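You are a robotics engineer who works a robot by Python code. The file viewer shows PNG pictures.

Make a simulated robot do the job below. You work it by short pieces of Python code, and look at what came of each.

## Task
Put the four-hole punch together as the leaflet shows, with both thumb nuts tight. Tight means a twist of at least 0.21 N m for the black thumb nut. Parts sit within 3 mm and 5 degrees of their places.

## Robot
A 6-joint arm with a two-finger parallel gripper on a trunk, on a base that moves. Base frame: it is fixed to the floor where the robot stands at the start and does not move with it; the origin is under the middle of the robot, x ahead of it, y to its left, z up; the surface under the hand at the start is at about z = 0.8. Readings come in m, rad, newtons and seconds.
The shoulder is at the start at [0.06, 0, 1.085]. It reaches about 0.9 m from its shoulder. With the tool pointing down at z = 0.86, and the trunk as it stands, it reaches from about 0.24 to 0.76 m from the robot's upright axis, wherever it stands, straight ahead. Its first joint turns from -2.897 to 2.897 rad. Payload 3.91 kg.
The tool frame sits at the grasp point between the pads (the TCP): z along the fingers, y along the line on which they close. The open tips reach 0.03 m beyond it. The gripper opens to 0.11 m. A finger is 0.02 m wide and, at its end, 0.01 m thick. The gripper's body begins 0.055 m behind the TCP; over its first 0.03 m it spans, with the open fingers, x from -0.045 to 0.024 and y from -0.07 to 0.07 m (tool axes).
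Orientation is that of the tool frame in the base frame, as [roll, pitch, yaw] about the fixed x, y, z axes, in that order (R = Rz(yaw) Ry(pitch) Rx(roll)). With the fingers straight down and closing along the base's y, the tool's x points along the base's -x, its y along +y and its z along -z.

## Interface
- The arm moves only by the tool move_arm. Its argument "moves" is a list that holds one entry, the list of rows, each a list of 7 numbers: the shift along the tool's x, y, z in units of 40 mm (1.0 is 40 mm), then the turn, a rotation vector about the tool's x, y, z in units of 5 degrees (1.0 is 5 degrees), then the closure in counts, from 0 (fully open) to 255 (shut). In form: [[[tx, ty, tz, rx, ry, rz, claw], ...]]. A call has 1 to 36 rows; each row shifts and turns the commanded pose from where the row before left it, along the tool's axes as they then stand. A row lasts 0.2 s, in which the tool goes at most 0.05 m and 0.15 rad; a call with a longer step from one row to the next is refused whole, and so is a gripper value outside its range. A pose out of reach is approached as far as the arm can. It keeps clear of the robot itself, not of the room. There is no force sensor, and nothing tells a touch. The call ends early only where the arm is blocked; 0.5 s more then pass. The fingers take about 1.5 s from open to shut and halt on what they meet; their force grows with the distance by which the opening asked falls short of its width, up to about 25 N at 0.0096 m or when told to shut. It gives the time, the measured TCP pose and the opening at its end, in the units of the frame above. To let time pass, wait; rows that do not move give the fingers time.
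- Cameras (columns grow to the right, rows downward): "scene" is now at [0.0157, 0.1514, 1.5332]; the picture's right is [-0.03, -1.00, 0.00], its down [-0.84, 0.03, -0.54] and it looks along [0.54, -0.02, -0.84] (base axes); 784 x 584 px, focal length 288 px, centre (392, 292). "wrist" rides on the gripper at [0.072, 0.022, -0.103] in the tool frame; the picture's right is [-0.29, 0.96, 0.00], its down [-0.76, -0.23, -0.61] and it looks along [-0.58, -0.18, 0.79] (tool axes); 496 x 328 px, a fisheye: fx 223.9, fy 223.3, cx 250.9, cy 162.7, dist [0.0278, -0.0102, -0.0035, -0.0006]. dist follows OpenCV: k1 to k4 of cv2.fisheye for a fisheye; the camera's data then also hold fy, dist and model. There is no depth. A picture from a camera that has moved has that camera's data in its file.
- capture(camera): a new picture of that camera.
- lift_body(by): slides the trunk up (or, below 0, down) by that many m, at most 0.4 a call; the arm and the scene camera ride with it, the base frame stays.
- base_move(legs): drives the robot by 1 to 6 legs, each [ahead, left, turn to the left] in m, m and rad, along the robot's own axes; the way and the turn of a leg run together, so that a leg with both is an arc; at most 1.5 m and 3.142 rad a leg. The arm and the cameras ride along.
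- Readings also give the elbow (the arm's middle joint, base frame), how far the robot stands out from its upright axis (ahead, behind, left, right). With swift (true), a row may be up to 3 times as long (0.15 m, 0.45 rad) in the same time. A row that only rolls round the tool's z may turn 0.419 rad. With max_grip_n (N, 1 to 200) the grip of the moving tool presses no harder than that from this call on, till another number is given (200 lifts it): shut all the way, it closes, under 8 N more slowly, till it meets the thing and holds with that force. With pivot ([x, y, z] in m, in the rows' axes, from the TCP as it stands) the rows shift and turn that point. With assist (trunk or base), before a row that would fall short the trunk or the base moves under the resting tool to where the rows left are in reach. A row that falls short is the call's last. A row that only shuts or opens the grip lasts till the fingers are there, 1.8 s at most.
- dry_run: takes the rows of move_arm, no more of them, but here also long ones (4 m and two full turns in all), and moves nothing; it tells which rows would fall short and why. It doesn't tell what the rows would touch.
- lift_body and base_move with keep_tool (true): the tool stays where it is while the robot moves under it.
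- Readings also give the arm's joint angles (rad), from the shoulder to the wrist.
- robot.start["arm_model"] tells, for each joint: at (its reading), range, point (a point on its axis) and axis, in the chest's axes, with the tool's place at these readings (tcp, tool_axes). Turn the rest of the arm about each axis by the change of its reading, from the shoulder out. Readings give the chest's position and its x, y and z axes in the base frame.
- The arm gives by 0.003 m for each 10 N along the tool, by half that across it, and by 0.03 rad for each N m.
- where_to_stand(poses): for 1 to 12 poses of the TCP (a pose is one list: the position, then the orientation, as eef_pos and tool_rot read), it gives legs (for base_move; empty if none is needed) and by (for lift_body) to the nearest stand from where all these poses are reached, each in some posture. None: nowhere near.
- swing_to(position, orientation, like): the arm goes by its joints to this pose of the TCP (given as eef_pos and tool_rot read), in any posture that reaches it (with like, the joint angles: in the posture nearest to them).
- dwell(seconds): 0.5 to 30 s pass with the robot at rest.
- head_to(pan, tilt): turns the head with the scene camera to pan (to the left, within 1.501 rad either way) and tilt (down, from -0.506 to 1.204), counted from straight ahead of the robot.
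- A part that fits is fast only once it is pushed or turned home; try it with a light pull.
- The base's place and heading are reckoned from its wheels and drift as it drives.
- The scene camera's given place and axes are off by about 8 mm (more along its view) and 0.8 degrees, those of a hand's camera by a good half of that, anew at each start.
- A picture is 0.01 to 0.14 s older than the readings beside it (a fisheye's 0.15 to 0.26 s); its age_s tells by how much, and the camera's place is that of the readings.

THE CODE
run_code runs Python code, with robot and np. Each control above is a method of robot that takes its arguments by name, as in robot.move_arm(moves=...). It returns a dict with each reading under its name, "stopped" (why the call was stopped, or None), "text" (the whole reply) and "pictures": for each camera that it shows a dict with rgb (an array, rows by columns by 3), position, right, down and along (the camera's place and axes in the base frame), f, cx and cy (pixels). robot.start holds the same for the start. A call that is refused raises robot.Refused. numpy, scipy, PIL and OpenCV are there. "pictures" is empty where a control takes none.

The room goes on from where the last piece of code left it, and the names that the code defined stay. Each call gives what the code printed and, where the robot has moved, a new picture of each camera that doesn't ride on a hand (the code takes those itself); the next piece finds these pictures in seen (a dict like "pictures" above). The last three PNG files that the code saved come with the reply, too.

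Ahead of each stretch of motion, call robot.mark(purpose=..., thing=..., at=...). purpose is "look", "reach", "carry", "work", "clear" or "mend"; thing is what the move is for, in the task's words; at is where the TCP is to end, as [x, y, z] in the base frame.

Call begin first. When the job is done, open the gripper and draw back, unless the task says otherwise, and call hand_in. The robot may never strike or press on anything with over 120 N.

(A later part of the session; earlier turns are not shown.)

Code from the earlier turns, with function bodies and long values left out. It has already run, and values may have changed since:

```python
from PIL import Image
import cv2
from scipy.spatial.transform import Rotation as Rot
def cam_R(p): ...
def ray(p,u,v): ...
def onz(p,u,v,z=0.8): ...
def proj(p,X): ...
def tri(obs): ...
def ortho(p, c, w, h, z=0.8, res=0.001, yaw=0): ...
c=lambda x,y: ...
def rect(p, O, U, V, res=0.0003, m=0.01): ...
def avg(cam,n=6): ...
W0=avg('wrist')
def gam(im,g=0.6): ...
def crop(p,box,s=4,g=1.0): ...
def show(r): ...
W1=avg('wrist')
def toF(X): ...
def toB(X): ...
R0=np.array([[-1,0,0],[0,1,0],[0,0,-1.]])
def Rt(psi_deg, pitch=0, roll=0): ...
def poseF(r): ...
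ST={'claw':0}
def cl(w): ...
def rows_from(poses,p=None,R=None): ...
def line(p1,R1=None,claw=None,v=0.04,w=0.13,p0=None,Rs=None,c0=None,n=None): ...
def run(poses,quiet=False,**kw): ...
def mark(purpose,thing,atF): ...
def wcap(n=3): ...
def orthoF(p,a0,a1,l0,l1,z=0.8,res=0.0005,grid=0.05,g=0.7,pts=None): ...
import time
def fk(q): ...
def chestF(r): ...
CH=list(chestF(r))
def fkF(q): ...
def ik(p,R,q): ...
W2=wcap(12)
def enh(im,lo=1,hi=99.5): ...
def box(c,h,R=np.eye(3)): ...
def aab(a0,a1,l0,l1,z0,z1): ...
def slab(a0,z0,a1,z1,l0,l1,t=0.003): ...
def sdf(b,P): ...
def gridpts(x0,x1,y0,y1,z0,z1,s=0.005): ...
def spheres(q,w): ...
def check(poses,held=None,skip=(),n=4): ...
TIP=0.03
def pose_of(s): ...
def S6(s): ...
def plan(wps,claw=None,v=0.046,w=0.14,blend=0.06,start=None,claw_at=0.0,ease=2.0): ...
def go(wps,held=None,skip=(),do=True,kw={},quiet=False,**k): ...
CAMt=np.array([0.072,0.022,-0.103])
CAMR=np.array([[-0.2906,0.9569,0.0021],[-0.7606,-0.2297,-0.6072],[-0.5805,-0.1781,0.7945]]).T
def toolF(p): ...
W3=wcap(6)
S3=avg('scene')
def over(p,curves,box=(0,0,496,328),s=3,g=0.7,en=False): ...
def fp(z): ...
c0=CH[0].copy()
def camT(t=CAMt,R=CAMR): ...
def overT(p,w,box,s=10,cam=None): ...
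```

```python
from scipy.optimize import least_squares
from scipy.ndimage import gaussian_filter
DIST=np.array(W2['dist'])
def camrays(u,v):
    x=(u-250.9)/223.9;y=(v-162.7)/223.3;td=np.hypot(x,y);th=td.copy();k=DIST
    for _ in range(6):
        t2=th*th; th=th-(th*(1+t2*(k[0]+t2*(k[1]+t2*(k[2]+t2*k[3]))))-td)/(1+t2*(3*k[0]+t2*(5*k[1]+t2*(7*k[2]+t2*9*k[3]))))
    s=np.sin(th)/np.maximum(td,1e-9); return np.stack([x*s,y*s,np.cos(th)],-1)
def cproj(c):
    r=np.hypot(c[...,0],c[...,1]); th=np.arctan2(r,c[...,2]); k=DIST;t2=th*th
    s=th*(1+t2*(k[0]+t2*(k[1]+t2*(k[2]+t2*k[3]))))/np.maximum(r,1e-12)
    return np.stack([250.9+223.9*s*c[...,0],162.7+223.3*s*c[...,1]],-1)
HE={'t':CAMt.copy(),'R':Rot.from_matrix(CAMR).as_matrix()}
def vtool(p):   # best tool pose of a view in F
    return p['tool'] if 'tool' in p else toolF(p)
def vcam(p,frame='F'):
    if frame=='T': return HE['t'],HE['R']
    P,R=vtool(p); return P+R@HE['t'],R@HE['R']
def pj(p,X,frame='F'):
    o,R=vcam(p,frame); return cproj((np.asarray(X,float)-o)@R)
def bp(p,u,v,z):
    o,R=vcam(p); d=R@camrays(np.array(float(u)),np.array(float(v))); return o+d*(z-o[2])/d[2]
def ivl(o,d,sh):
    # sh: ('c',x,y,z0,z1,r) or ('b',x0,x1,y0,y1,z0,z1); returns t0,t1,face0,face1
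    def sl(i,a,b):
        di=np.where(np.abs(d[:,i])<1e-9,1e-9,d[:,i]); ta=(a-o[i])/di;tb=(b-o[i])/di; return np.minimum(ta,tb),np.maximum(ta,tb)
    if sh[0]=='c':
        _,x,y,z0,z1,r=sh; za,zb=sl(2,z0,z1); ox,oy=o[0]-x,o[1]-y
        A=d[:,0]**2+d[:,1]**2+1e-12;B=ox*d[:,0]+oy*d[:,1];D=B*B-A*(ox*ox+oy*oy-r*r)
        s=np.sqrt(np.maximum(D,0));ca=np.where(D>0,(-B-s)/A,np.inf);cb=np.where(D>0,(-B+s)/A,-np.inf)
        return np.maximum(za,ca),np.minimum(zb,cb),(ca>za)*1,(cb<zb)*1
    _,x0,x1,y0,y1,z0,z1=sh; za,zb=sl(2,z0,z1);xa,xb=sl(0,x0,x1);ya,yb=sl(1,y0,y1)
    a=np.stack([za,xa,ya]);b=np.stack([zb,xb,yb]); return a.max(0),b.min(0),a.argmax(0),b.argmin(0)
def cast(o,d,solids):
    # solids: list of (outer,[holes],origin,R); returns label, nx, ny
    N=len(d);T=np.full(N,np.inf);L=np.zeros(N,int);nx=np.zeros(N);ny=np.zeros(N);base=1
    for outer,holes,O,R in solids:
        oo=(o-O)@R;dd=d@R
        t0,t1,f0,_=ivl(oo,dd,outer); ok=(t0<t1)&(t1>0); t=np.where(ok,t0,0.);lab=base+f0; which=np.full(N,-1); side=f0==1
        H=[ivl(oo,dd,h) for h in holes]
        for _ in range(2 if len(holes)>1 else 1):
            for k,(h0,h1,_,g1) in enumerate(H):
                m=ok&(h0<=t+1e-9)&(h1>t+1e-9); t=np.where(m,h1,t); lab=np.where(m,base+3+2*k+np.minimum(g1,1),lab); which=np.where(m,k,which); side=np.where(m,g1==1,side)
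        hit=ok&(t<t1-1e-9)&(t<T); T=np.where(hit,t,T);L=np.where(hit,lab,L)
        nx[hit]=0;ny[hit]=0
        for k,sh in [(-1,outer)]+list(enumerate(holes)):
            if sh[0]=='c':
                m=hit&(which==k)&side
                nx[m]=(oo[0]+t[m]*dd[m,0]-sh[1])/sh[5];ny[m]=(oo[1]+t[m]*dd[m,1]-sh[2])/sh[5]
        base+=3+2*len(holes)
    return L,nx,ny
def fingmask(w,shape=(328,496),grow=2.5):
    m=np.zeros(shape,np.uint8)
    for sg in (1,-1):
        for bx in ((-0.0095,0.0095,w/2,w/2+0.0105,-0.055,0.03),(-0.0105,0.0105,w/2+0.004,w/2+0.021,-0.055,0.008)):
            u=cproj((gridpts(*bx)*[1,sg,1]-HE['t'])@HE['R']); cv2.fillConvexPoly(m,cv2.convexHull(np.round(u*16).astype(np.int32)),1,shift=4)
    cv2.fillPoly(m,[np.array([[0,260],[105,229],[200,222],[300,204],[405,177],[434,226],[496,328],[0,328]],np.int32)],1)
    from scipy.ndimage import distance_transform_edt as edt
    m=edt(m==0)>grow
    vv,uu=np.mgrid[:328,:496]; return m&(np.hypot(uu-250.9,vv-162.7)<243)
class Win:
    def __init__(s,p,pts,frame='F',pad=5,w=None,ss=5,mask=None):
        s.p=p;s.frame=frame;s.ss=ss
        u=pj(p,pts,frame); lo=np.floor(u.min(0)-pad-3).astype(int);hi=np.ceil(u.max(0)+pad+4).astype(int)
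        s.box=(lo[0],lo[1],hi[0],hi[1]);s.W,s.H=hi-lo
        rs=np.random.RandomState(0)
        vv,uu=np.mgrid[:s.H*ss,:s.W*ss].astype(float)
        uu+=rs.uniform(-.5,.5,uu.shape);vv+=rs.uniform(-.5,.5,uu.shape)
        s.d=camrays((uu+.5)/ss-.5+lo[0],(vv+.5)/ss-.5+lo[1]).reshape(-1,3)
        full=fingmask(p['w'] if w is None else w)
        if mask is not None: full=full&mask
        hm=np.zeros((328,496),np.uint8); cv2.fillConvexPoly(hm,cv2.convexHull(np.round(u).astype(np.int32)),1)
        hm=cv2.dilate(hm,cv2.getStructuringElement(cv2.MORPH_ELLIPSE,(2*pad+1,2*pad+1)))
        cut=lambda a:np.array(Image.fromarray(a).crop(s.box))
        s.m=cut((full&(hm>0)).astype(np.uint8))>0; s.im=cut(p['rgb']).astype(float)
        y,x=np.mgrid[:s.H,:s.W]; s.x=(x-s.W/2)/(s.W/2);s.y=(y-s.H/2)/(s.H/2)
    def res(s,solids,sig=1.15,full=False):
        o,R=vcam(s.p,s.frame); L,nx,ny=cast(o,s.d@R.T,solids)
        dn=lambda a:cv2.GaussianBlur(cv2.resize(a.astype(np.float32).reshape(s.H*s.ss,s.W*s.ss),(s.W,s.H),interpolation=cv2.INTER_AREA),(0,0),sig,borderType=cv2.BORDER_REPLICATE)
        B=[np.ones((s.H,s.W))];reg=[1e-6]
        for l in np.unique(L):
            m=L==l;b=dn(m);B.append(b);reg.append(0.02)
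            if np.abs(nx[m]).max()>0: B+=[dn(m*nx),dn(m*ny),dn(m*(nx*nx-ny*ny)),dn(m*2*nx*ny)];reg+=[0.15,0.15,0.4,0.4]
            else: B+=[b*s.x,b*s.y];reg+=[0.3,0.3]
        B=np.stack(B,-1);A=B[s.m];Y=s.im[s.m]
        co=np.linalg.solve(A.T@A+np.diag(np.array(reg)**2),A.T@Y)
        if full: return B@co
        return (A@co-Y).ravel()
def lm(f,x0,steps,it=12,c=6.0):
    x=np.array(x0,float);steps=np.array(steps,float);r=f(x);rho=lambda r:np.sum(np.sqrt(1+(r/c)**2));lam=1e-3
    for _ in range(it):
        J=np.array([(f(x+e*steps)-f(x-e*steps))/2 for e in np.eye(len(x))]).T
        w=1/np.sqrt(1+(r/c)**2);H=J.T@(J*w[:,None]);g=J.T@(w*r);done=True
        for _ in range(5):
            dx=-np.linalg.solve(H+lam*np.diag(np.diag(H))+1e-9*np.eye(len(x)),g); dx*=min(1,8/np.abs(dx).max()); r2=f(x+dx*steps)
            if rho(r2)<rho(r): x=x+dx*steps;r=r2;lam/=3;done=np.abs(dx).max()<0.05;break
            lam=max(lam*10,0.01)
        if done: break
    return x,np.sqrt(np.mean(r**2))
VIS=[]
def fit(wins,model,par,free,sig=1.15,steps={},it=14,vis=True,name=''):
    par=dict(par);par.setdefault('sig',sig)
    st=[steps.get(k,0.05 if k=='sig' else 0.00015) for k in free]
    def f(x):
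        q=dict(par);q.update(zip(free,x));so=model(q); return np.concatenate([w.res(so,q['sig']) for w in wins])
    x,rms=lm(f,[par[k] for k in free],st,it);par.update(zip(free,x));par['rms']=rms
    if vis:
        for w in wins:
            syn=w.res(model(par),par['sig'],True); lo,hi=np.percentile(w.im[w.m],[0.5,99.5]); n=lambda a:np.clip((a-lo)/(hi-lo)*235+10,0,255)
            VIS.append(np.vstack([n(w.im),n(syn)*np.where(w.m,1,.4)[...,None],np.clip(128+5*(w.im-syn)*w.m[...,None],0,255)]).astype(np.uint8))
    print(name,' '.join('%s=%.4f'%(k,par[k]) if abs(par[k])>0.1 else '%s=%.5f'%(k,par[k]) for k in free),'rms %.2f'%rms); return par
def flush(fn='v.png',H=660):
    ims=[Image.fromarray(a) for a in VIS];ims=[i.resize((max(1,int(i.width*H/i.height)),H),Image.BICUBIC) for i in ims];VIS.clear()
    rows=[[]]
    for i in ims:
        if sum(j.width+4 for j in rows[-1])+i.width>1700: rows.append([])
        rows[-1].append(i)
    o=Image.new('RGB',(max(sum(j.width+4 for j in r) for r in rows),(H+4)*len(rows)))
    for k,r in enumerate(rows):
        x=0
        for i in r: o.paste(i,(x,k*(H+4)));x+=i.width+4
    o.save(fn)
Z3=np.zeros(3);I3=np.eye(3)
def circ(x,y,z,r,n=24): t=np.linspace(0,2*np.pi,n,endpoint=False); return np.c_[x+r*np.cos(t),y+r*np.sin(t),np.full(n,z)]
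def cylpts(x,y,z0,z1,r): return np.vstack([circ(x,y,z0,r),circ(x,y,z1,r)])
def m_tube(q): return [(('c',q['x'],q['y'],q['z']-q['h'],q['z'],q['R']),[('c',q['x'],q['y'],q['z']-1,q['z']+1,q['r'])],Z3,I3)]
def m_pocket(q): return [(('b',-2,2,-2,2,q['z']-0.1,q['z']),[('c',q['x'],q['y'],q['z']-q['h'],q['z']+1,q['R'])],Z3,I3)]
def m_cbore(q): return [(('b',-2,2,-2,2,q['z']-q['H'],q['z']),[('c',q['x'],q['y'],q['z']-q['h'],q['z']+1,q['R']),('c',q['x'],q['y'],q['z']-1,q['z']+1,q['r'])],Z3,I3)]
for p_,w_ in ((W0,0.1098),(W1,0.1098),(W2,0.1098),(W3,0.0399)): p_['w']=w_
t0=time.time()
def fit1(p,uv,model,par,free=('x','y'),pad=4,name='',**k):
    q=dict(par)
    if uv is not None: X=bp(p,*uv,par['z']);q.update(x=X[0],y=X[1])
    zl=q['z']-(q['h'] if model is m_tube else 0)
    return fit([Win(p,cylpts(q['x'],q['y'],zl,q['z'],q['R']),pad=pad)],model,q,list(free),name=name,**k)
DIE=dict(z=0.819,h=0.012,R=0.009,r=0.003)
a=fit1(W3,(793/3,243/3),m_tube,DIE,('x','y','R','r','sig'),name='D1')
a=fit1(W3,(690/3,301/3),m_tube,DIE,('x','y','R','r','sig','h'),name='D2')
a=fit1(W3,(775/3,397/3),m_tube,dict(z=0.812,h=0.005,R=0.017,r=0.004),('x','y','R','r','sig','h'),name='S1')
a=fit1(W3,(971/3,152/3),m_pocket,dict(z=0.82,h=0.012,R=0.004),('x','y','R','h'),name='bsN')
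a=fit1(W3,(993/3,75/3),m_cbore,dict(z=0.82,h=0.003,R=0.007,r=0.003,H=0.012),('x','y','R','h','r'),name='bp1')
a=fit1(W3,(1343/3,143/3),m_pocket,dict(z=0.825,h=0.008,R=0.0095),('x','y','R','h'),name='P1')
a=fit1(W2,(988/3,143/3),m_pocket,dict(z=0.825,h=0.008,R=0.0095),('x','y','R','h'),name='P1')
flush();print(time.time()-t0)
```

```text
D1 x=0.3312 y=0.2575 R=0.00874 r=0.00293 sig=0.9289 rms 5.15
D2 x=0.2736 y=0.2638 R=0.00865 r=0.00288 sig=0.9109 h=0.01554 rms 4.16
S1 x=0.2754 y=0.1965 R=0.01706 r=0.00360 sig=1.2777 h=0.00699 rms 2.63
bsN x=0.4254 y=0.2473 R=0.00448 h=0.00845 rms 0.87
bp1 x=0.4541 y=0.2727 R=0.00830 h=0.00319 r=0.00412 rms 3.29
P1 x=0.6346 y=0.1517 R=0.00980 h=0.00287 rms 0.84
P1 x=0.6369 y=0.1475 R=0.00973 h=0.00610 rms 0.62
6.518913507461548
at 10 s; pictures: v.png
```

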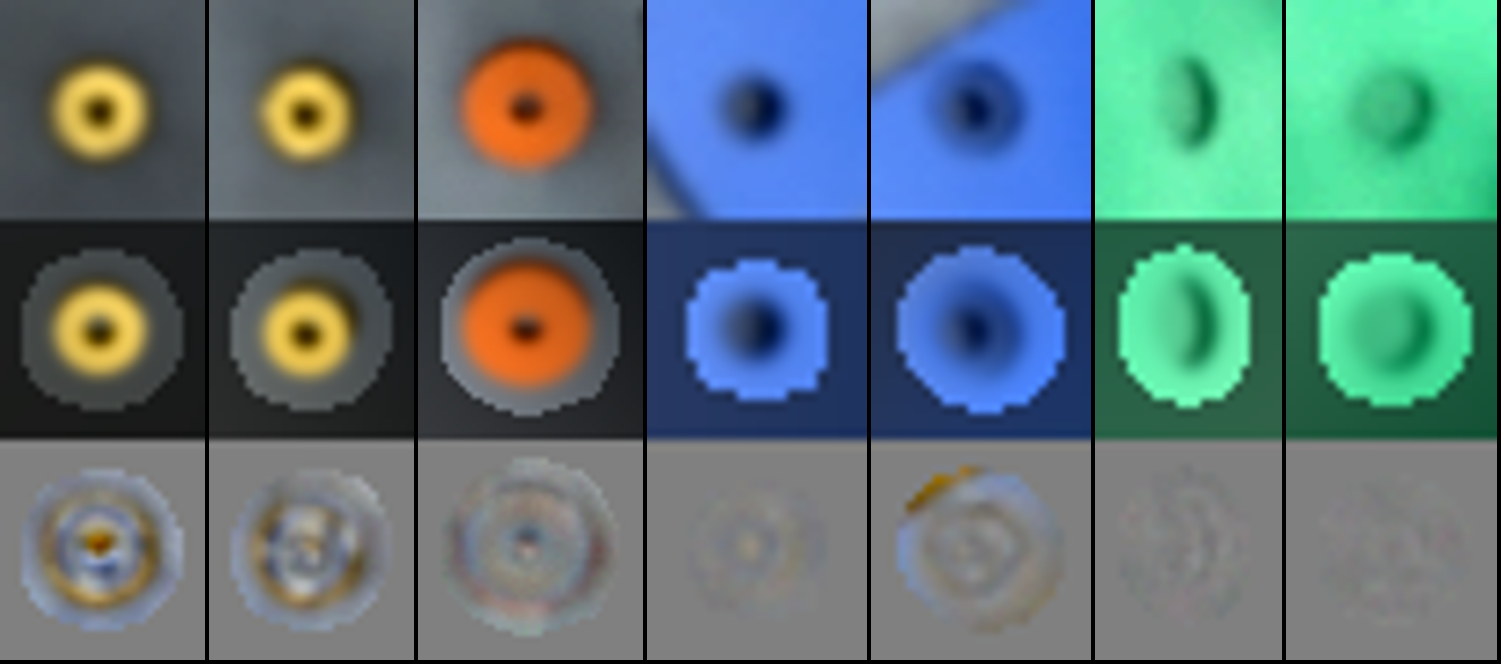

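```python
def _res(s,solids,sig=1.15,full=False):
    o,R=vcam(s.p,s.frame); L,nx,ny=cast(o,s.d@R.T,solids)
    dn=lambda a:cv2.GaussianBlur(cv2.resize(a.astype(np.float32).reshape(s.H*s.ss,s.W*s.ss),(s.W,s.H),interpolation=cv2.INTER_AREA),(0,0),sig,borderType=cv2.BORDER_REPLICATE)
    B=[np.ones((s.H,s.W),np.float32)];reg=[1e-6]
    for l in np.unique(L):
        m=L==l;b=dn(m);B.append(b);reg.append(0.02)
        if np.abs(nx[m]).max()>0: B+=[dn(m*nx),dn(m*ny),dn(m*(nx*nx-ny*ny)),dn(m*2*nx*ny)];reg+=[0.15,0.15,0.4,0.4]
        else: B+=[b*s.x,b*s.y];reg+=[0.3,0.3]
    B=np.stack(B,-1).astype(float);B2=gaussian_filter(B,(0.9,0.9,0),mode='nearest')
    Y=s.im@YCC.T;out=np.zeros_like(Y);D=np.diag(np.array(reg)**2)
    for BB,ch in((B,[0]),(B2,[1,2])):
        A=BB[s.m]; out[...,ch]=BB@np.linalg.solve(A.T@A+D,A.T@Y[s.m][:,ch])
    if full: return out@np.linalg.inv(YCC).T
    return ((out-Y)[s.m]*[1.5,1,1]).ravel()
YCC=np.array([[.299,.587,.114],[-.1687,-.3313,.5],[.5,-.4187,-.0813]]);Win.res=_res
VIEWS={'W0':W0,'W1':W1,'W2':W2,'W3':W3}
for k,p_ in VIEWS.items(): p_['stand']=0 if k=='W0' else 1
OB={}   # (view,landmark)->(u,v,sigma)
LM={}
def obs(vn,ln,uv,model,par,free=('x','y'),sg=0.15,pad=4,**k):
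    p=VIEWS[vn]; q=fit1(p,uv,model,par,free,name=vn+' '+ln,pad=pad,**k); X=np.array([q['x'],q['y'],q['z']])
    OB[(vn,ln)]=(*pj(p,X),sg); LM.setdefault(ln,X); return q
DIE=dict(z=0.820,h=0.013,R=0.009,r=0.003);SPC=dict(z=0.814,h=0.007,R=0.017,r=0.004)
BS=dict(z=0.817,h=0.01,R=0.0045);BP=dict(z=0.817,h=0.003,R=0.008,r=0.0035,H=0.01);PK=dict(z=0.825,h=0.005,R=0.0098)
PH=dict(z=0.809,h=0.002,R=0.0097);PS=dict(z=0.809,h=0.002,R=0.0045);SLV=dict(z=0.85,h=0.043,R=0.011,r=0.0045);NUT=dict(z=0.825,h=0.018,R=0.016,r=0.004)
T3=lambda x,y:(x/3-1/3,y/3-1/3)
for vn,ln,uv,m,par in [
 ('W3','D1',(793,243),m_tube,DIE),('W3','D2',(690,301),m_tube,DIE),('W3','S1',(775,397),m_tube,SPC),('W3','bsN',(971,152),m_pocket,BS),('W3','bp1',(993,75),m_cbore,BP),
 ('W3','P1',(1343,143),m_pocket,PK),('W3','P2',(1381,261),m_pocket,PK),('W3','psL',(838,496),m_pocket,PS),
 ('W2','P1',(988,143),m_pocket,PK),('W2','P2',(868,174),m_pocket,PK),('W2','P3',(747,212),m_pocket,PK),('W2','P4',(630,253),m_pocket,PK),('W2','bsF',(1135,240),m_pocket,BS),('W2','D4',(572,419),m_tube,DIE),
 ('W1','D1',(978,14),m_tube,DIE),('W1','bsN',(994,145),m_pocket,BS),('W1','bp1',(1033,176),m_cbore,BP),('W1','bsF',(1036,468),m_pocket,BS),('W1','D3',(309,215),m_tube,DIE),('W1','S2',(244,245),m_tube,SPC),
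 ('W1','ph1',(733,14),m_pocket,PH),('W1','ph2',(622,53),m_pocket,PH),('W1','ph3',(518,98),m_pocket,PH),('W1','ph4',(428,144),m_pocket,PH),('W1','psR',(384,133),m_pocket,PS),
 ('W0','ph2',(800,43),m_pocket,PH),('W0','ph3',(697,125),m_pocket,PH),('W0','ph4',(604,207),m_pocket,PH),('W0','psR',(546,211),m_pocket,PS),('W0','D3',(483,328),m_tube,DIE),('W0','S2',(412,385),m_tube,SPC),('W0','bsN',(1200,41),m_pocket,BS),('W0','bp1',(1243,66),m_cbore,BP)]:
    obs(vn,ln,T3(*uv),m,par,pad=3)
flush(H=330)
for vn,ln,uv,X in [('W1','lfTR',(305,612),(0.5,-0.247,1.067)),('W2','lfTR',(79,286),(0.5,-0.247,1.067)),('W1','lfBL',(875,60),(0.347,0.178,0.81)),('W3','lfBL',(914,342),(0.347,0.178,0.81)),
   ('W2','gFL',(1045,69),(0.596,0.195,0.825)),('W3','gFL',(1268,92),(0.596,0.195,0.825))]:
    OB[(vn,ln)]=(*T3(*uv),1.0);LM.setdefault(ln,np.array(X))
FING=[(0.1098,1,1,331.1,102.9),(0.1098,-1,1,333.7,126.5),(0.1098,1,-1,170.1,146.1),(0.1098,-1,-1,182.1,165.3),(0.0399,1,1,277.75,115.5),(0.0399,1,-1,214.5,132),(0.0399,-1,-1,226.4,153.5)]
CAMR0=Rot.from_matrix(CAMR).as_matrix()
EXTRA=[]
def BA(sp=0.0005,sr=0.0012,verbose=True,fs=0.5):
    vs=sorted({k[0] for k in OB});ls=sorted({k[1] for k in OB});sts=sorted({VIEWS[v]['stand'] for v in vs}-{REF})
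    raw={v:toolF(VIEWS[v]) for v in vs}
    nv,nl,ns=len(vs),len(ls),len(sts)
    byv={v:[(ls.index(k[1]),o) for k,o in OB.items() if k[0]==v] for v in vs}
    def unpack(x):
        t=CAMt+x[:3];R=Rot.from_rotvec(x[3:6]).as_matrix()@CAMR0;hx=x[6];i=7
        V=x[i:i+6*nv].reshape(-1,6);i+=6*nv;L=x[i:i+3*nl].reshape(-1,3);i+=3*nl;S=x[i:].reshape(-1,3);tools={}
        for j,v in enumerate(vs):
            P,Q=raw[v];P=P+V[j,:3];Q=Rot.from_rotvec(V[j,3:]).as_matrix()@Q
            if VIEWS[v]['stand']!=REF:
                s=S[sts.index(VIEWS[v]['stand'])];Rz=Rot.from_euler('z',s[2]).as_matrix();P=Rz@P+[s[0],s[1],0];Q=Rz@Q
            tools[v]=(P,Q)
        return t,R,hx,V,L,S,tools
    def f(x,det=False):
        t,R,hx,V,L,S,tools=unpack(x);r=[];D={}
        for v in vs:
            P,Q=tools[v];idx=[a for a,_ in byv[v]];O=np.array([o for _,o in byv[v]])
            e=cproj((L[idx]-(P+Q@t))@(Q@R))-O[:,:2];r.append((e/O[:,2:]).ravel())
            if det: D.update({(v,ls[a]):ee for a,ee in zip(idx,e)})
        Fa=np.array(FING);e=cproj((np.c_[Fa[:,1]*hx,Fa[:,2]*Fa[:,0]/2,np.full(len(Fa),0.03)]-t)@R)-Fa[:,3:];r.append(e.ravel()/fs);D['fing']=e
        r+=[x[:3]/0.004,x[3:6]/0.006,[(hx-0.0095)/0.001],(V/[sp,sp,sp,sr,sr,sr]).ravel(),(S/[0.004,0.004,0.01]).ravel(),(L[:,2]-np.array([LM[l][2] for l in ls]))/0.02]
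        Ld=dict(zip(ls,L))
        for fn in EXTRA: r.append(np.atleast_1d(fn(Ld)))
        return D if det else np.concatenate(r)
    x0=np.r_[HE['t']-CAMt,Rot.from_matrix(HE['R']@CAMR0.T).as_rotvec(),0.0095,np.zeros(6*nv),np.array([LM[l] for l in ls]).ravel(),np.zeros(3*ns)]
    s=least_squares(f,x0,x_scale=1e-3,loss='soft_l1',f_scale=2.0,max_nfev=60)
    t,R,hx,V,L,S,tools=unpack(s.x);sd=np.sqrt(np.diag(np.linalg.inv(s.jac.T@s.jac)))
    HE['t'],HE['R']=t,R
    for v in vs: VIEWS[v]['tool']=tools[v]
    for l,X in zip(ls,L): LM[l]=X
    print('cost',round(s.cost,1),'dt mm',s.x[:3]*1000,'+-',sd[:3]*1000,'dr deg',np.degrees(s.x[3:6]),'+-',np.degrees(sd[3:6]),'hx',hx,'stands',dict(zip(sts,S)))
    D=f(s.x,True)
    print('big:',{k:np.round(e,2) for k,e in D.items() if k!='fing' and np.abs(e).max()>2.5*OB[k][2]})
    if verbose:
        print('fing',np.round(D['fing'],1).tolist())
        for j,v in enumerate(vs): print(v,np.round(V[j,:3]*1000,2),np.round(np.degrees(V[j,3:]),3))
        for j,l in enumerate(ls): print(l,L[j],np.round(sd[7+6*nv+3*j:10+6*nv+3*j]*1000,1),sum(k[1]==l for k in OB))
    return S
REF=1
EXTRA[:]=[lambda L:np.array([L['P1'][2]-L['P2'][2],L['P2'][2]-L['P3'][2],L['P3'][2]-L['P4'][2],L['D1'][2]-L['D2'][2],L['D1'][2]-L['D3'][2],L['D1'][2]-L['D4'][2],L['S1'][2]-L['S2'][2],L['bsN'][2]-L['bsF'][2],L['bsN'][2]-L['bp1'][2]]+[L['ph2'][2]-L[k][2] for k in('ph1','ph3','ph4','psL','psR')])/0.0005]
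S=BA()
for a,b in (('P1','P2'),('P2','P3'),('P3','P4'),('ph1','ph2'),('ph2','ph3'),('ph3','ph4'),('psL','psR'),('bsN','bsF')): print(a,b,np.linalg.norm(LM[a]-LM[b]))
```

```text
W3 D1 x=0.3310 y=0.2579 rms 4.55
W3 D2 x=0.2738 y=0.2642 rms 4.37
W3 S1 x=0.2761 y=0.1971 rms 2.18
W3 bsN x=0.4262 y=0.2468 rms 0.85
W3 bp1 x=0.4554 y=0.2723 rms 2.13
W3 P1 x=0.6353 y=0.1511 rms 0.77
W3 P2 x=0.6381 y=0.07197 rms 0.79
W3 psL x=0.2675 y=0.1242 rms 0.95
W2 P1 x=0.6364 y=0.1475 rms 0.50
W2 P2 x=0.6399 y=0.06730 rms 0.61
W2 P3 x=0.6428 y=-0.01261 rms 0.66
W2 P4 x=0.6462 y=-0.09233 rms 0.63
W2 bsF x=0.7268 y=0.2506 rms 0.88
W2 D4 x=0.7521 y=-0.1862 rms 1.79
W1 D1 x=0.3283 y=0.2533 rms 3.53
W1 bsN x=0.4244 y=0.2481 rms 0.71
W1 bp1 x=0.4539 y=0.2735 rms 3.42
W1 bsF x=0.7243 y=0.2512 rms 1.98
W1 D3 x=0.2983 y=-0.2701 rms 1.94
W1 S2 x=0.2875 y=-0.3556 rms 2.43
W1 ph1 x=0.2904 y=0.09416 rms 2.38
W1 ph2 x=0.2920 y=0.01406 rms 1.64
W1 ph3 x=0.2935 y=-0.06665 rms 1.52
W1 ph4 x=0.2950 y=-0.1467 rms 1.68
W1 psR x=0.2701 y=-0.1785 rms 0.79
W0 ph2 x=0.2932 y=0.01495 rms 2.05
W0 ph3 x=0.2950 y=-0.06497 rms 1.52
W0 ph4 x=0.2967 y=-0.1455 rms 1.47
W0 psR x=0.2723 y=-0.1772 rms 0.86
W0 D3 x=0.2994 y=-0.2699 rms 2.24
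W0 S2 x=0.2899 y=-0.3552 rms 1.78
W0 bsN x=0.4246 y=0.2458 rms 0.73
W0 bp1 x=0.4537 y=0.2755 rms 4.57
cost 39.1 dt mm [-1.6334 -0.0973  7.6305] +- [0.4757 0.4713 0.4151] dr deg [-0.1042 -0.0568 -0.0431] +- [0.1392 0.1363 0.1414] hx 0.00894343892148713 stands {0: array([-0.0005,  0.0007, -0.0032])}
big: {('W0', 'bsN'): array([ 0.64, -0.38])}
fing [[-0.1, -0.2], [0.2, 0.6], [0.5, -0.4], [-0.1, -0.1], [-1.0, 0.3], [2.0, 0.1], [-0.3, 0.1]]
W0 [-0.01  0.01  0.46] [ 0.005  0.004 -0.004]
W1 [-0.   -0.72 -0.13] [-0.048 -0.069 -0.014]
W2 [-0.34  0.3  -0.3 ] [0.012 0.044 0.037]
W3 [0.35 0.3  0.11] [ 0.014 -0.024 -0.005]
D1 [0.3309 0.256  0.8035] [0.7 0.6 2.1] 2
D2 [0.2721 0.2625 0.8035] [1.  0.7 2.2] 1
D3 [ 0.3008 -0.2761  0.8036] [1.5 2.7 2.2] 2
D4 [ 0.7579 -0.1889  0.8035] [1.9 2.1 2.2] 1
P1 [0.6383 0.1492 0.8152] [0.9 0.7 2. ] 2
P2 [0.6418 0.0688 0.8148] [1.  0.8 2.1] 2
P3 [ 0.6448 -0.0116  0.8149] [1.1 1.1 2.1] 1
P4 [ 0.6483 -0.0917  0.8149] [1.2 1.5 2.2] 1
S1 [0.2768 0.1964 0.8064] [1.6 1.9 5.8] 1
S2 [ 0.2905 -0.3553  0.8064] [1.7 5.5 5.7] 2
bp1 [0.4552 0.2722 0.8127] [0.6 0.6 2.2] 3
bsF [0.727  0.2511 0.8111] [1.3 1.1 2.2] 2
bsN [0.4265 0.2465 0.8114] [0.5 0.6 2.2] 3
gFL [0.5963 0.1969 0.815 ] [2.  1.4 3.5] 2
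lfBL [0.3514 0.1774 0.8007] [1.5 1.7 5.2] 2
lfTR [ 0.5024 -0.2476  1.0589] [1.6 4.  3. ] 2
ph1 [0.2932 0.094  0.8058] [0.9 0.9 3.1] 1
ph2 [0.2947 0.0145 0.8058] [0.9 1.1 3. ] 2
ph3 [ 0.2964 -0.0649  0.8059] [1.1 1.6 3.1] 2
ph4 [ 0.2978 -0.1445  0.8058] [1.2 2.1 3.1] 2
psL [0.2694 0.1259 0.8058] [1.2 1.7 3.1] 1
psR [ 0.2734 -0.1758  0.8059] [1.4 2.3 3.1] 2
P1 P2 0.08045718852801141
P2 P3 0.08053103730312747
P3 P4 0.08016393844450434
ph1 ph2 0.07947724775966698
ph2 ph3 0.0794640833597961
ph3 ph4 0.07955324556601973
psL psR 0.30174123992166246
bsN bsF 0.30053358178544
at 10 s; pictures: v.png
```

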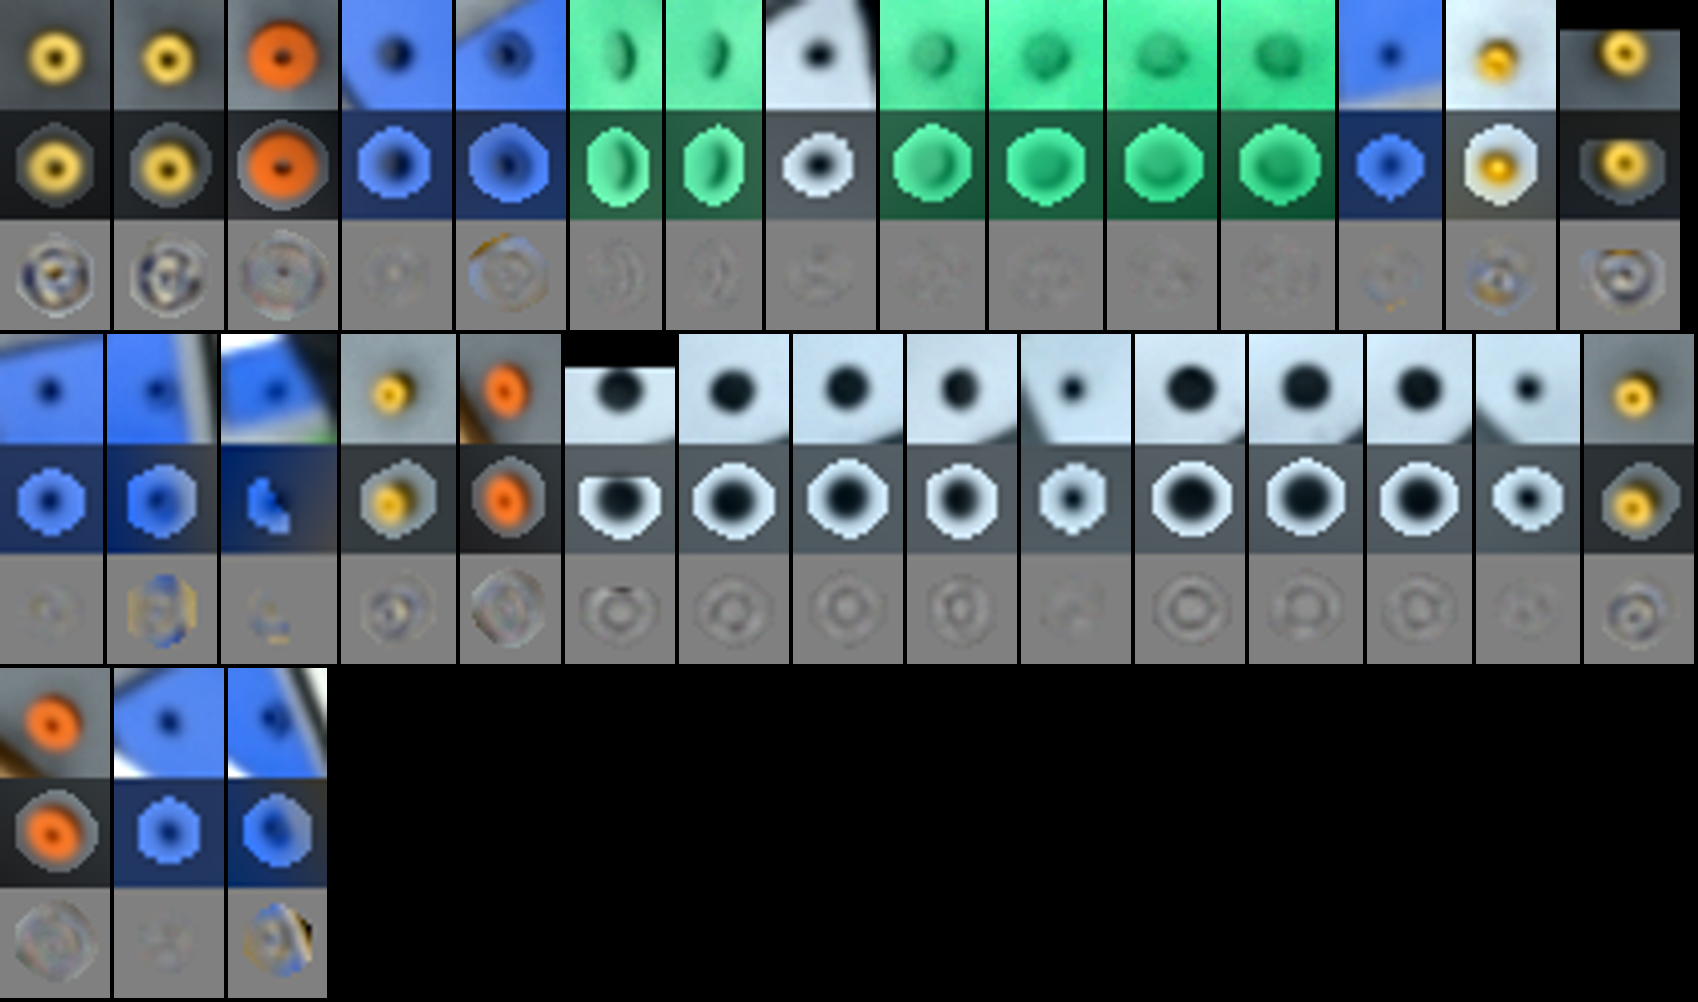

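```python
def resync():
    p=wcap(1);P,R=toolF(p);ST['p'],ST['R']=P,R;CH[:]=chestF(ST['r'])
    G=P+TIP*R[:,2]; e=Rot.from_matrix(R0.T@Rot.from_euler('z',-ST['s'][3],degrees=True).as_matrix()@R).as_rotvec(degrees=True)
    ST['s']=np.r_[G,ST['s'][3:]]
STAND=2
def look(name,n=6,w=None):
    p=wcap(n);p['stand']=STAND;p['w']=ST['r']['opening'] if w is None else w;p['cmd']=(ST['p'].copy(),ST['R'].copy());VIEWS[name]=p
    P,R=toolF(p);print(name,'cam-cmd mm',np.round((P-ST['p'])*1000,2),'deg',np.round(Rot.from_matrix(R@ST['R'].T).as_rotvec(degrees=True),2),'w',p['w'])
    return p
mark('reach','brass die',(0.331,0.256,0.84))
r=robot.base_move(legs=[[0.025,0,0]]);show(r);ST['r']=r;resync();print(ST['s'])
r=go([(0.331,0.256,0.86,-110,8)])
W4=look('W4');crop(W4,(0,0,496,328),3,0.7).save('b.png')
```

```text
{'stopped': None, 'time_s': 10.4, 'eef_pos': [0.2805, 0.363, 1.0301], 'tool_rot': [-3.138, -0.142, 1.594], 'opening': 0.0399, 'joint angles': [-0.733, 0.405, 0.0, 1.948, 0.113, 0.672, 2.569], 'elbow': [0.1855, 0.1363, 1.493], 'robot x, y, heading': [0.0794, 0.0127, 0.375], 'trunk travel left (down, up)': [-0.585, 0.005]}
[   0.3425    0.2576    1.0001 -110.        8.        0.    ]
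t 11.8 meas [0.332  0.253  0.8893] err mm [ 2.5  0.9 -0.4] rot err [ 0.11  0.24 -0.12] open 0.0399 q [-0.75, 0.806, 0.0, 1.998, 0.307, 0.225, 2.374]
W4 cam-cmd mm [ 2.78 -0.65 -1.96] deg [-0.12  0.23  0.01] w 0.0399
at 12 s; pictures: scene, b.png
```

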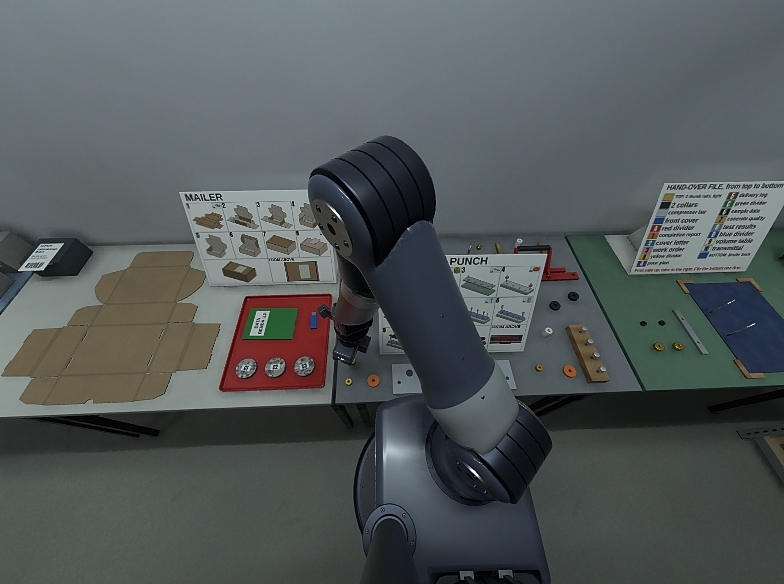

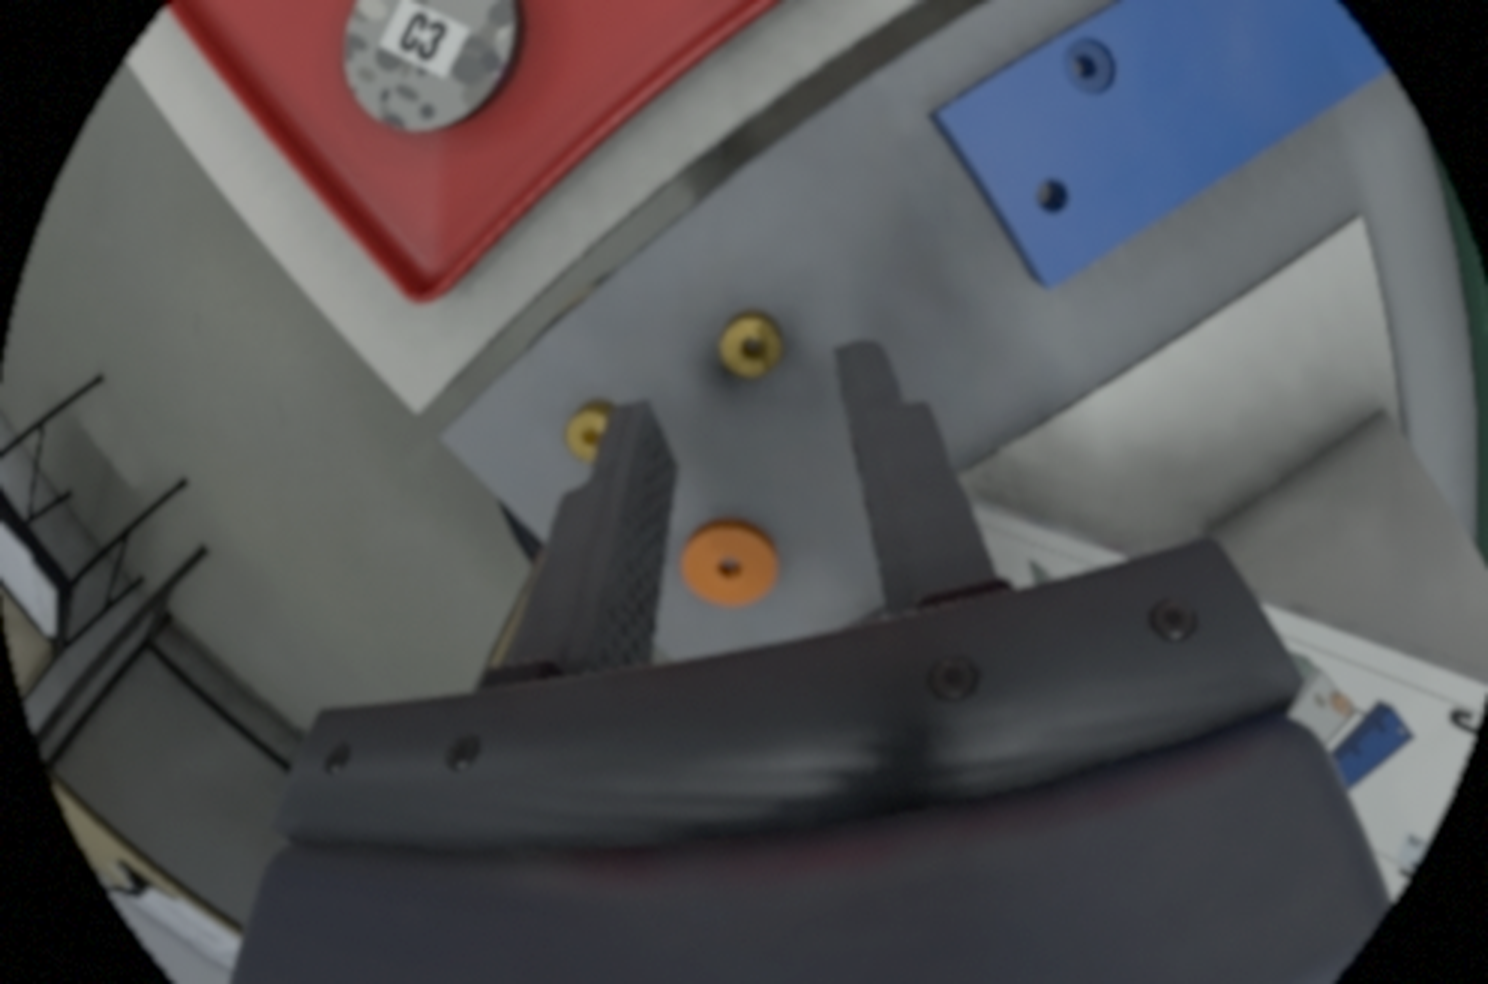

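```python
EXTRA.append(lambda L:np.array([np.linalg.norm(L[a]-L[b])-d for a,b,d in (('P1','P2',.08),('P2','P3',.08),('P3','P4',.08),('ph1','ph2',.08),('ph2','ph3',.08),('ph3','ph4',.08),('psL','psR',.3),('bsN','bsF',.3))])/0.0002)
DIE=dict(z=0.812,h=0.012,R=0.009,r=0.003);SPC.update(z=0.806,h=0.006);BS.update(z=0.812);BP.update(z=0.812);PK.update(z=0.816);PH.update(z=0.803);PS.update(z=0.803)
q=obs('W4','D1',T3(751,347),m_tube,DIE,('x','y','R','r','h','sig'))
q=obs('W4','D2',T3(592,437),m_tube,DIE,sg=0.5)
q=obs('W4','S1',T3(730,567),m_tube,SPC,('x','y','R','r','h'))
q=obs('W4','bsN',T3(1051,195),m_pocket,BS,('x','y','R','h'))
q=obs('W4','bp1',T3(1088,65),m_cbore,BP,('x','y','R','r','h'),pad=3)
flush()
OB[('W1','D1')]=(*OB[('W1','D1')][:2],0.5)
for k in (('W0','bsN'),('W0','bp1'),('W1','bsF'),('W1','bp1')): OB[k]=(*OB[k][:2],0.5)
REF=2
S=BA(sp=0.001,sr=0.002)
overT(W4,0.0399,(180,95,330,215),10,camT(HE['t'],HE['R'])).save('b.png')
```

```text
W4 D1 x=0.3315 y=0.2555 R=0.00823 r=0.00343 h=0.01153 sig=1.2395 rms 4.69
W4 D2 x=0.2750 y=0.2611 rms 2.36
W4 S1 x=0.2767 y=0.1956 R=0.01659 r=0.00403 h=0.00692 rms 1.97
W4 bsN x=0.4244 y=0.2452 R=0.00459 h=0.01428 rms 0.88
W4 bp1 x=0.4530 y=0.2707 R=0.00779 r=0.00299 h=0.00200 rms 1.77
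cost 25.5 dt mm [-1.6924 -0.2617  7.8282] +- [0.4842 0.4832 0.4435] dr deg [-0.1805 -0.0951 -0.0205] +- [0.1396 0.1558 0.1564] hx 0.008920676312058257 stands {0: array([-0.0015, -0.0024,  0.0003]), 1: array([-0.0007, -0.0029,  0.0047])}
big: {}
fing [[-0.0, -0.3], [0.2, 0.4], [0.4, -0.3], [-0.3, -0.1], [-1.0, 0.2], [1.9, 0.1], [-0.4, 0.1]]
W0 [-0.1  -0.15  0.17] [ 0.042 -0.003  0.013]
W1 [ 0.03 -0.74 -0.65] [-0.103 -0.049 -0.055]
W2 [-0.64  0.47 -0.83] [0.003 0.05  0.032]
W3 [0.55 0.06 0.27] [-0.03  -0.008  0.058]
W4 [0.14 0.32 1.14] [ 0.006 -0.034 -0.028]
D1 [0.3297 0.2539 0.8049] [1.1 1.1 1.9] 3
D2 [0.2709 0.2602 0.8049] [1.3 1.1 2. ] 2
D3 [ 0.3011 -0.2762  0.8049] [2.4 2.  2. ] 2
D4 [ 0.7569 -0.1867  0.8049] [2.5 2.1 2. ] 1
P1 [0.6366 0.1492 0.8165] [1.2 1.6 1.3] 2
P2 [0.6404 0.0692 0.8163] [1.3 1.6 1.3] 2
P3 [ 0.6437 -0.0107  0.8162] [1.5 1.6 1.3] 1
P4 [ 0.6476 -0.0906  0.8162] [1.8 1.6 1.3] 1
S1 [0.274  0.1927 0.8014] [1.3 1.3 2.1] 2
S2 [ 0.2912 -0.3604  0.8014] [2.8 2.5 2.2] 2
bp1 [0.4532 0.2708 0.8132] [1.1 1.1 1.5] 4
bsF [0.7245 0.2508 0.8132] [1.1 2.1 1.4] 2
bsN [0.4245 0.2454 0.8132] [1.  1.1 1.4] 4
gFL [0.5946 0.1966 0.8158] [2.2 1.9 3.2] 2
lfBL [0.3502 0.1759 0.8015] [1.7 1.9 5. ] 2
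lfTR [ 0.5027 -0.248   1.0579] [2.4 4.5 3.1] 2
ph1 [0.2923 0.0927 0.8025] [1.2 1.2 1.4] 1
ph2 [0.2941 0.0128 0.8025] [1.4 1.2 1.3] 2
ph3 [ 0.2961 -0.0671  0.8026] [1.7 1.2 1.3] 2
ph4 [ 0.2978 -0.1471  0.8024] [1.9 1.2 1.2] 2
psL [0.2675 0.1214 0.8023] [1.2 1.3 1.3] 1
psR [ 0.2734 -0.1786  0.8026] [2.1 1.3 1.4] 2
at 12 s; pictures: v.png, b.png
```

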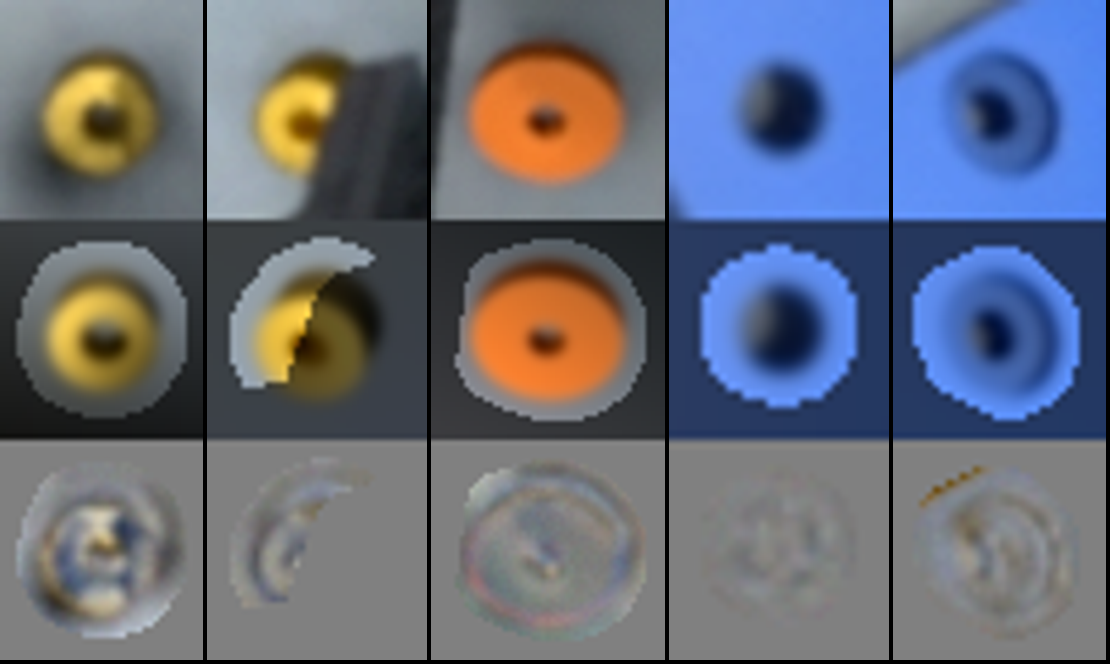

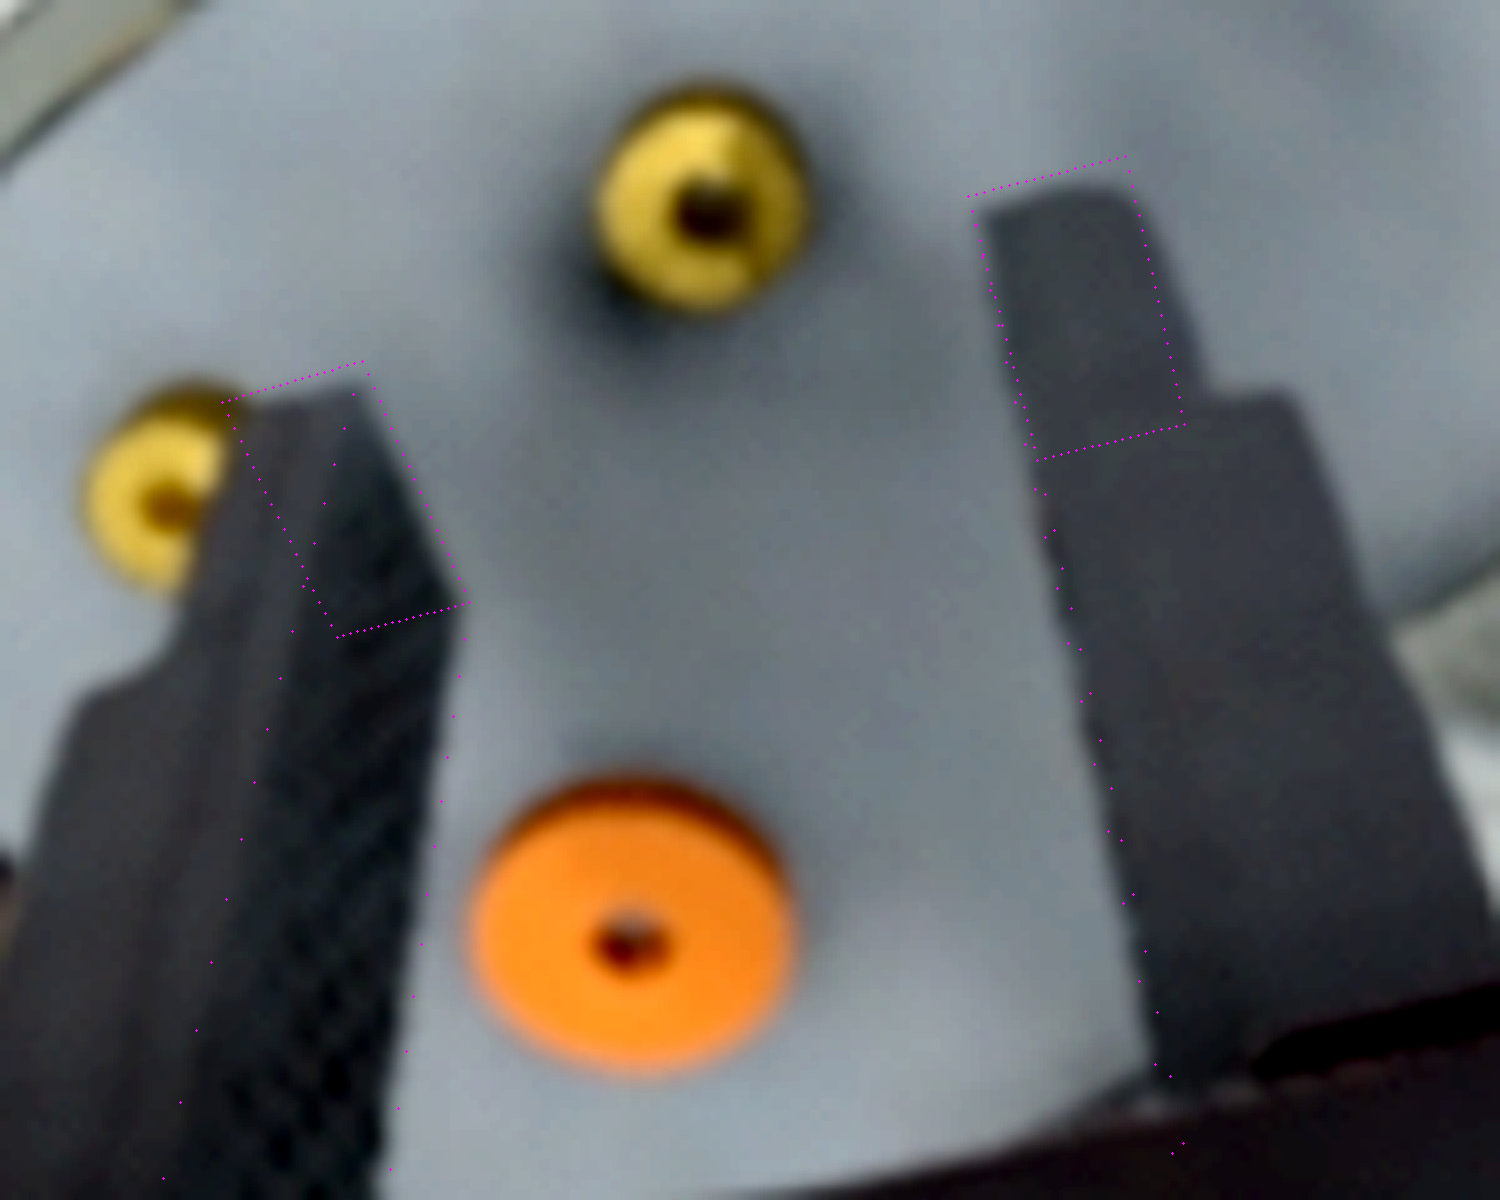

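```python
def tipof(p): P,R=vtool(p); return P+TIP*R[:,2]
def offof(p): return tipof(p)-(p['cmd'][0]+TIP*p['cmd'][1][:,2])
print(tipof(W4),offof(W4))
off=offof(W4)
t=np.array([0.3300,0.2542,0.822])-off
r=go([(*t,-110,8)])
W5=look('W5');crop(W5,(130,40,400,240),5,0.7).save('b.png')
q=obs('W5','D1',None,m_tube,dict(DIE,x=0.330,y=0.254,z=0.808),('x','y','R','r','h','sig'))
for ln,m,par in(('bsN',m_pocket,dict(BS,h=0.014)),('bp1',m_cbore,dict(BP,h=0.002,r=0.003,H=0.014)),('S1',m_tube,SPC)):
    X=LM[ln];q=obs('W5',ln,None,m,dict(par,x=X[0],y=X[1],z=X[2]),('x','y','R','h'),pad=3)
flush()
S=BA(sp=0.001,sr=0.002)
```

```text
[0.3338 0.2556 0.8592] [ 0.0028 -0.0004 -0.0008]
t 13.0 meas [0.3293 0.2488 0.8534] err mm [ 3.5 -1.9  0.9] rot err [ 0.13  0.29 -0.17] open 0.0399 q [-0.752, 0.916, 0.0, 1.988, 0.536, 0.133, 2.145]
W5 cam-cmd mm [ 1.97 -1.31  0.42] deg [-0.07  0.18 -0.08] w 0.0399
W5 D1 x=0.3305 y=0.2525 R=0.01222 r=0.00044 h=0.01724 sig=4.4418 rms 1.21
W5 bsN x=0.4240 y=0.2453 R=0.00463 h=0.01479 rms 1.09
W5 bp1 x=0.4530 y=0.2706 R=0.00772 h=0.00309 rms 1.50
W5 S1 x=0.2720 y=0.1925 R=0.01734 h=0.00713 rms 1.65
cost 71.6 dt mm [-1.7554 -0.1758  7.8399] +- [0.4823 0.4835 0.4434] dr deg [-0.1537 -0.0763 -0.0056] +- [0.1395 0.1549 0.1564] hx 0.008918020008933731 stands {0: array([-0.0019, -0.0022, -0.0003]), 1: array([-0.001 , -0.0026,  0.0039])}
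big: {('W3', 'D1'): array([0.59, 0.16]), ('W3', 'S1'): array([-0.39, -0.03]), ('W5', 'D1'): array([-2.17, -0.43]), ('W5', 'S1'): array([0.59, 0.08])}
fing [[-0.0, -0.3], [0.2, 0.4], [0.3, -0.3], [-0.3, -0.1], [-1.0, 0.2], [1.9, 0.1], [-0.4, 0.1]]
W0 [-0.11 -0.13  0.16] [0.047 0.002 0.011]
W1 [ 0.05 -0.63 -0.59] [-0.105 -0.044 -0.066]
W2 [-0.66  0.5  -0.86] [0.003 0.054 0.034]
W3 [ 0.53 -0.04  0.46] [-0.034 -0.002  0.059]
W4 [-0.17  0.18  1.66] [ 0.035  0.005 -0.005]
W5 [ 0.35  0.11 -0.6 ] [-0.037 -0.041 -0.015]
D1 [0.33   0.2539 0.8079] [0.8 0.8 1.8] 4
D2 [0.2714 0.2606 0.8079] [1.1 0.9 1.9] 2
D3 [ 0.3003 -0.2743  0.8079] [2.4 1.8 1.9] 2
D4 [ 0.7548 -0.1857  0.8079] [2.4 1.9 1.9] 1
P1 [0.6363 0.1488 0.8164] [1.  1.4 1.3] 2
P2 [0.64   0.0689 0.8162] [1.1 1.4 1.2] 2
P3 [ 0.6432 -0.0111  0.8162] [1.4 1.4 1.3] 1
P4 [ 0.647  -0.091   0.8161] [1.7 1.5 1.3] 1
S1 [0.2736 0.1931 0.8022] [1.1 1.1 1.8] 3
S2 [ 0.2904 -0.3599  0.8022] [2.7 2.2 1.8] 2
bp1 [0.4531 0.2706 0.813 ] [0.9 0.8 1.4] 5
bsF [0.7244 0.2504 0.8128] [0.8 1.9 1.4] 2
bsN [0.4244 0.2452 0.8128] [0.8 0.9 1.3] 5
gFL [0.5943 0.1963 0.8158] [2.1 1.8 3.2] 2
lfBL [0.3499 0.1758 0.8016] [1.6 1.8 5. ] 2
lfTR [ 0.5021 -0.2482  1.0579] [2.4 4.4 3.1] 2
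ph1 [0.2919 0.0927 0.8026] [1.1 1.  1.4] 1
ph2 [0.2937 0.0128 0.8026] [1.3 1.  1.3] 2
ph3 [ 0.2955 -0.0671  0.8027] [1.6 1.  1.3] 2
ph4 [ 0.2972 -0.1471  0.8026] [1.9 1.  1.2] 2
psL [0.2671 0.1215 0.8025] [1.  1.1 1.3] 1
psR [ 0.2727 -0.1785  0.8028] [2.  1.1 1.4] 2
at 13 s; pictures: scene, b.png, v.png
```

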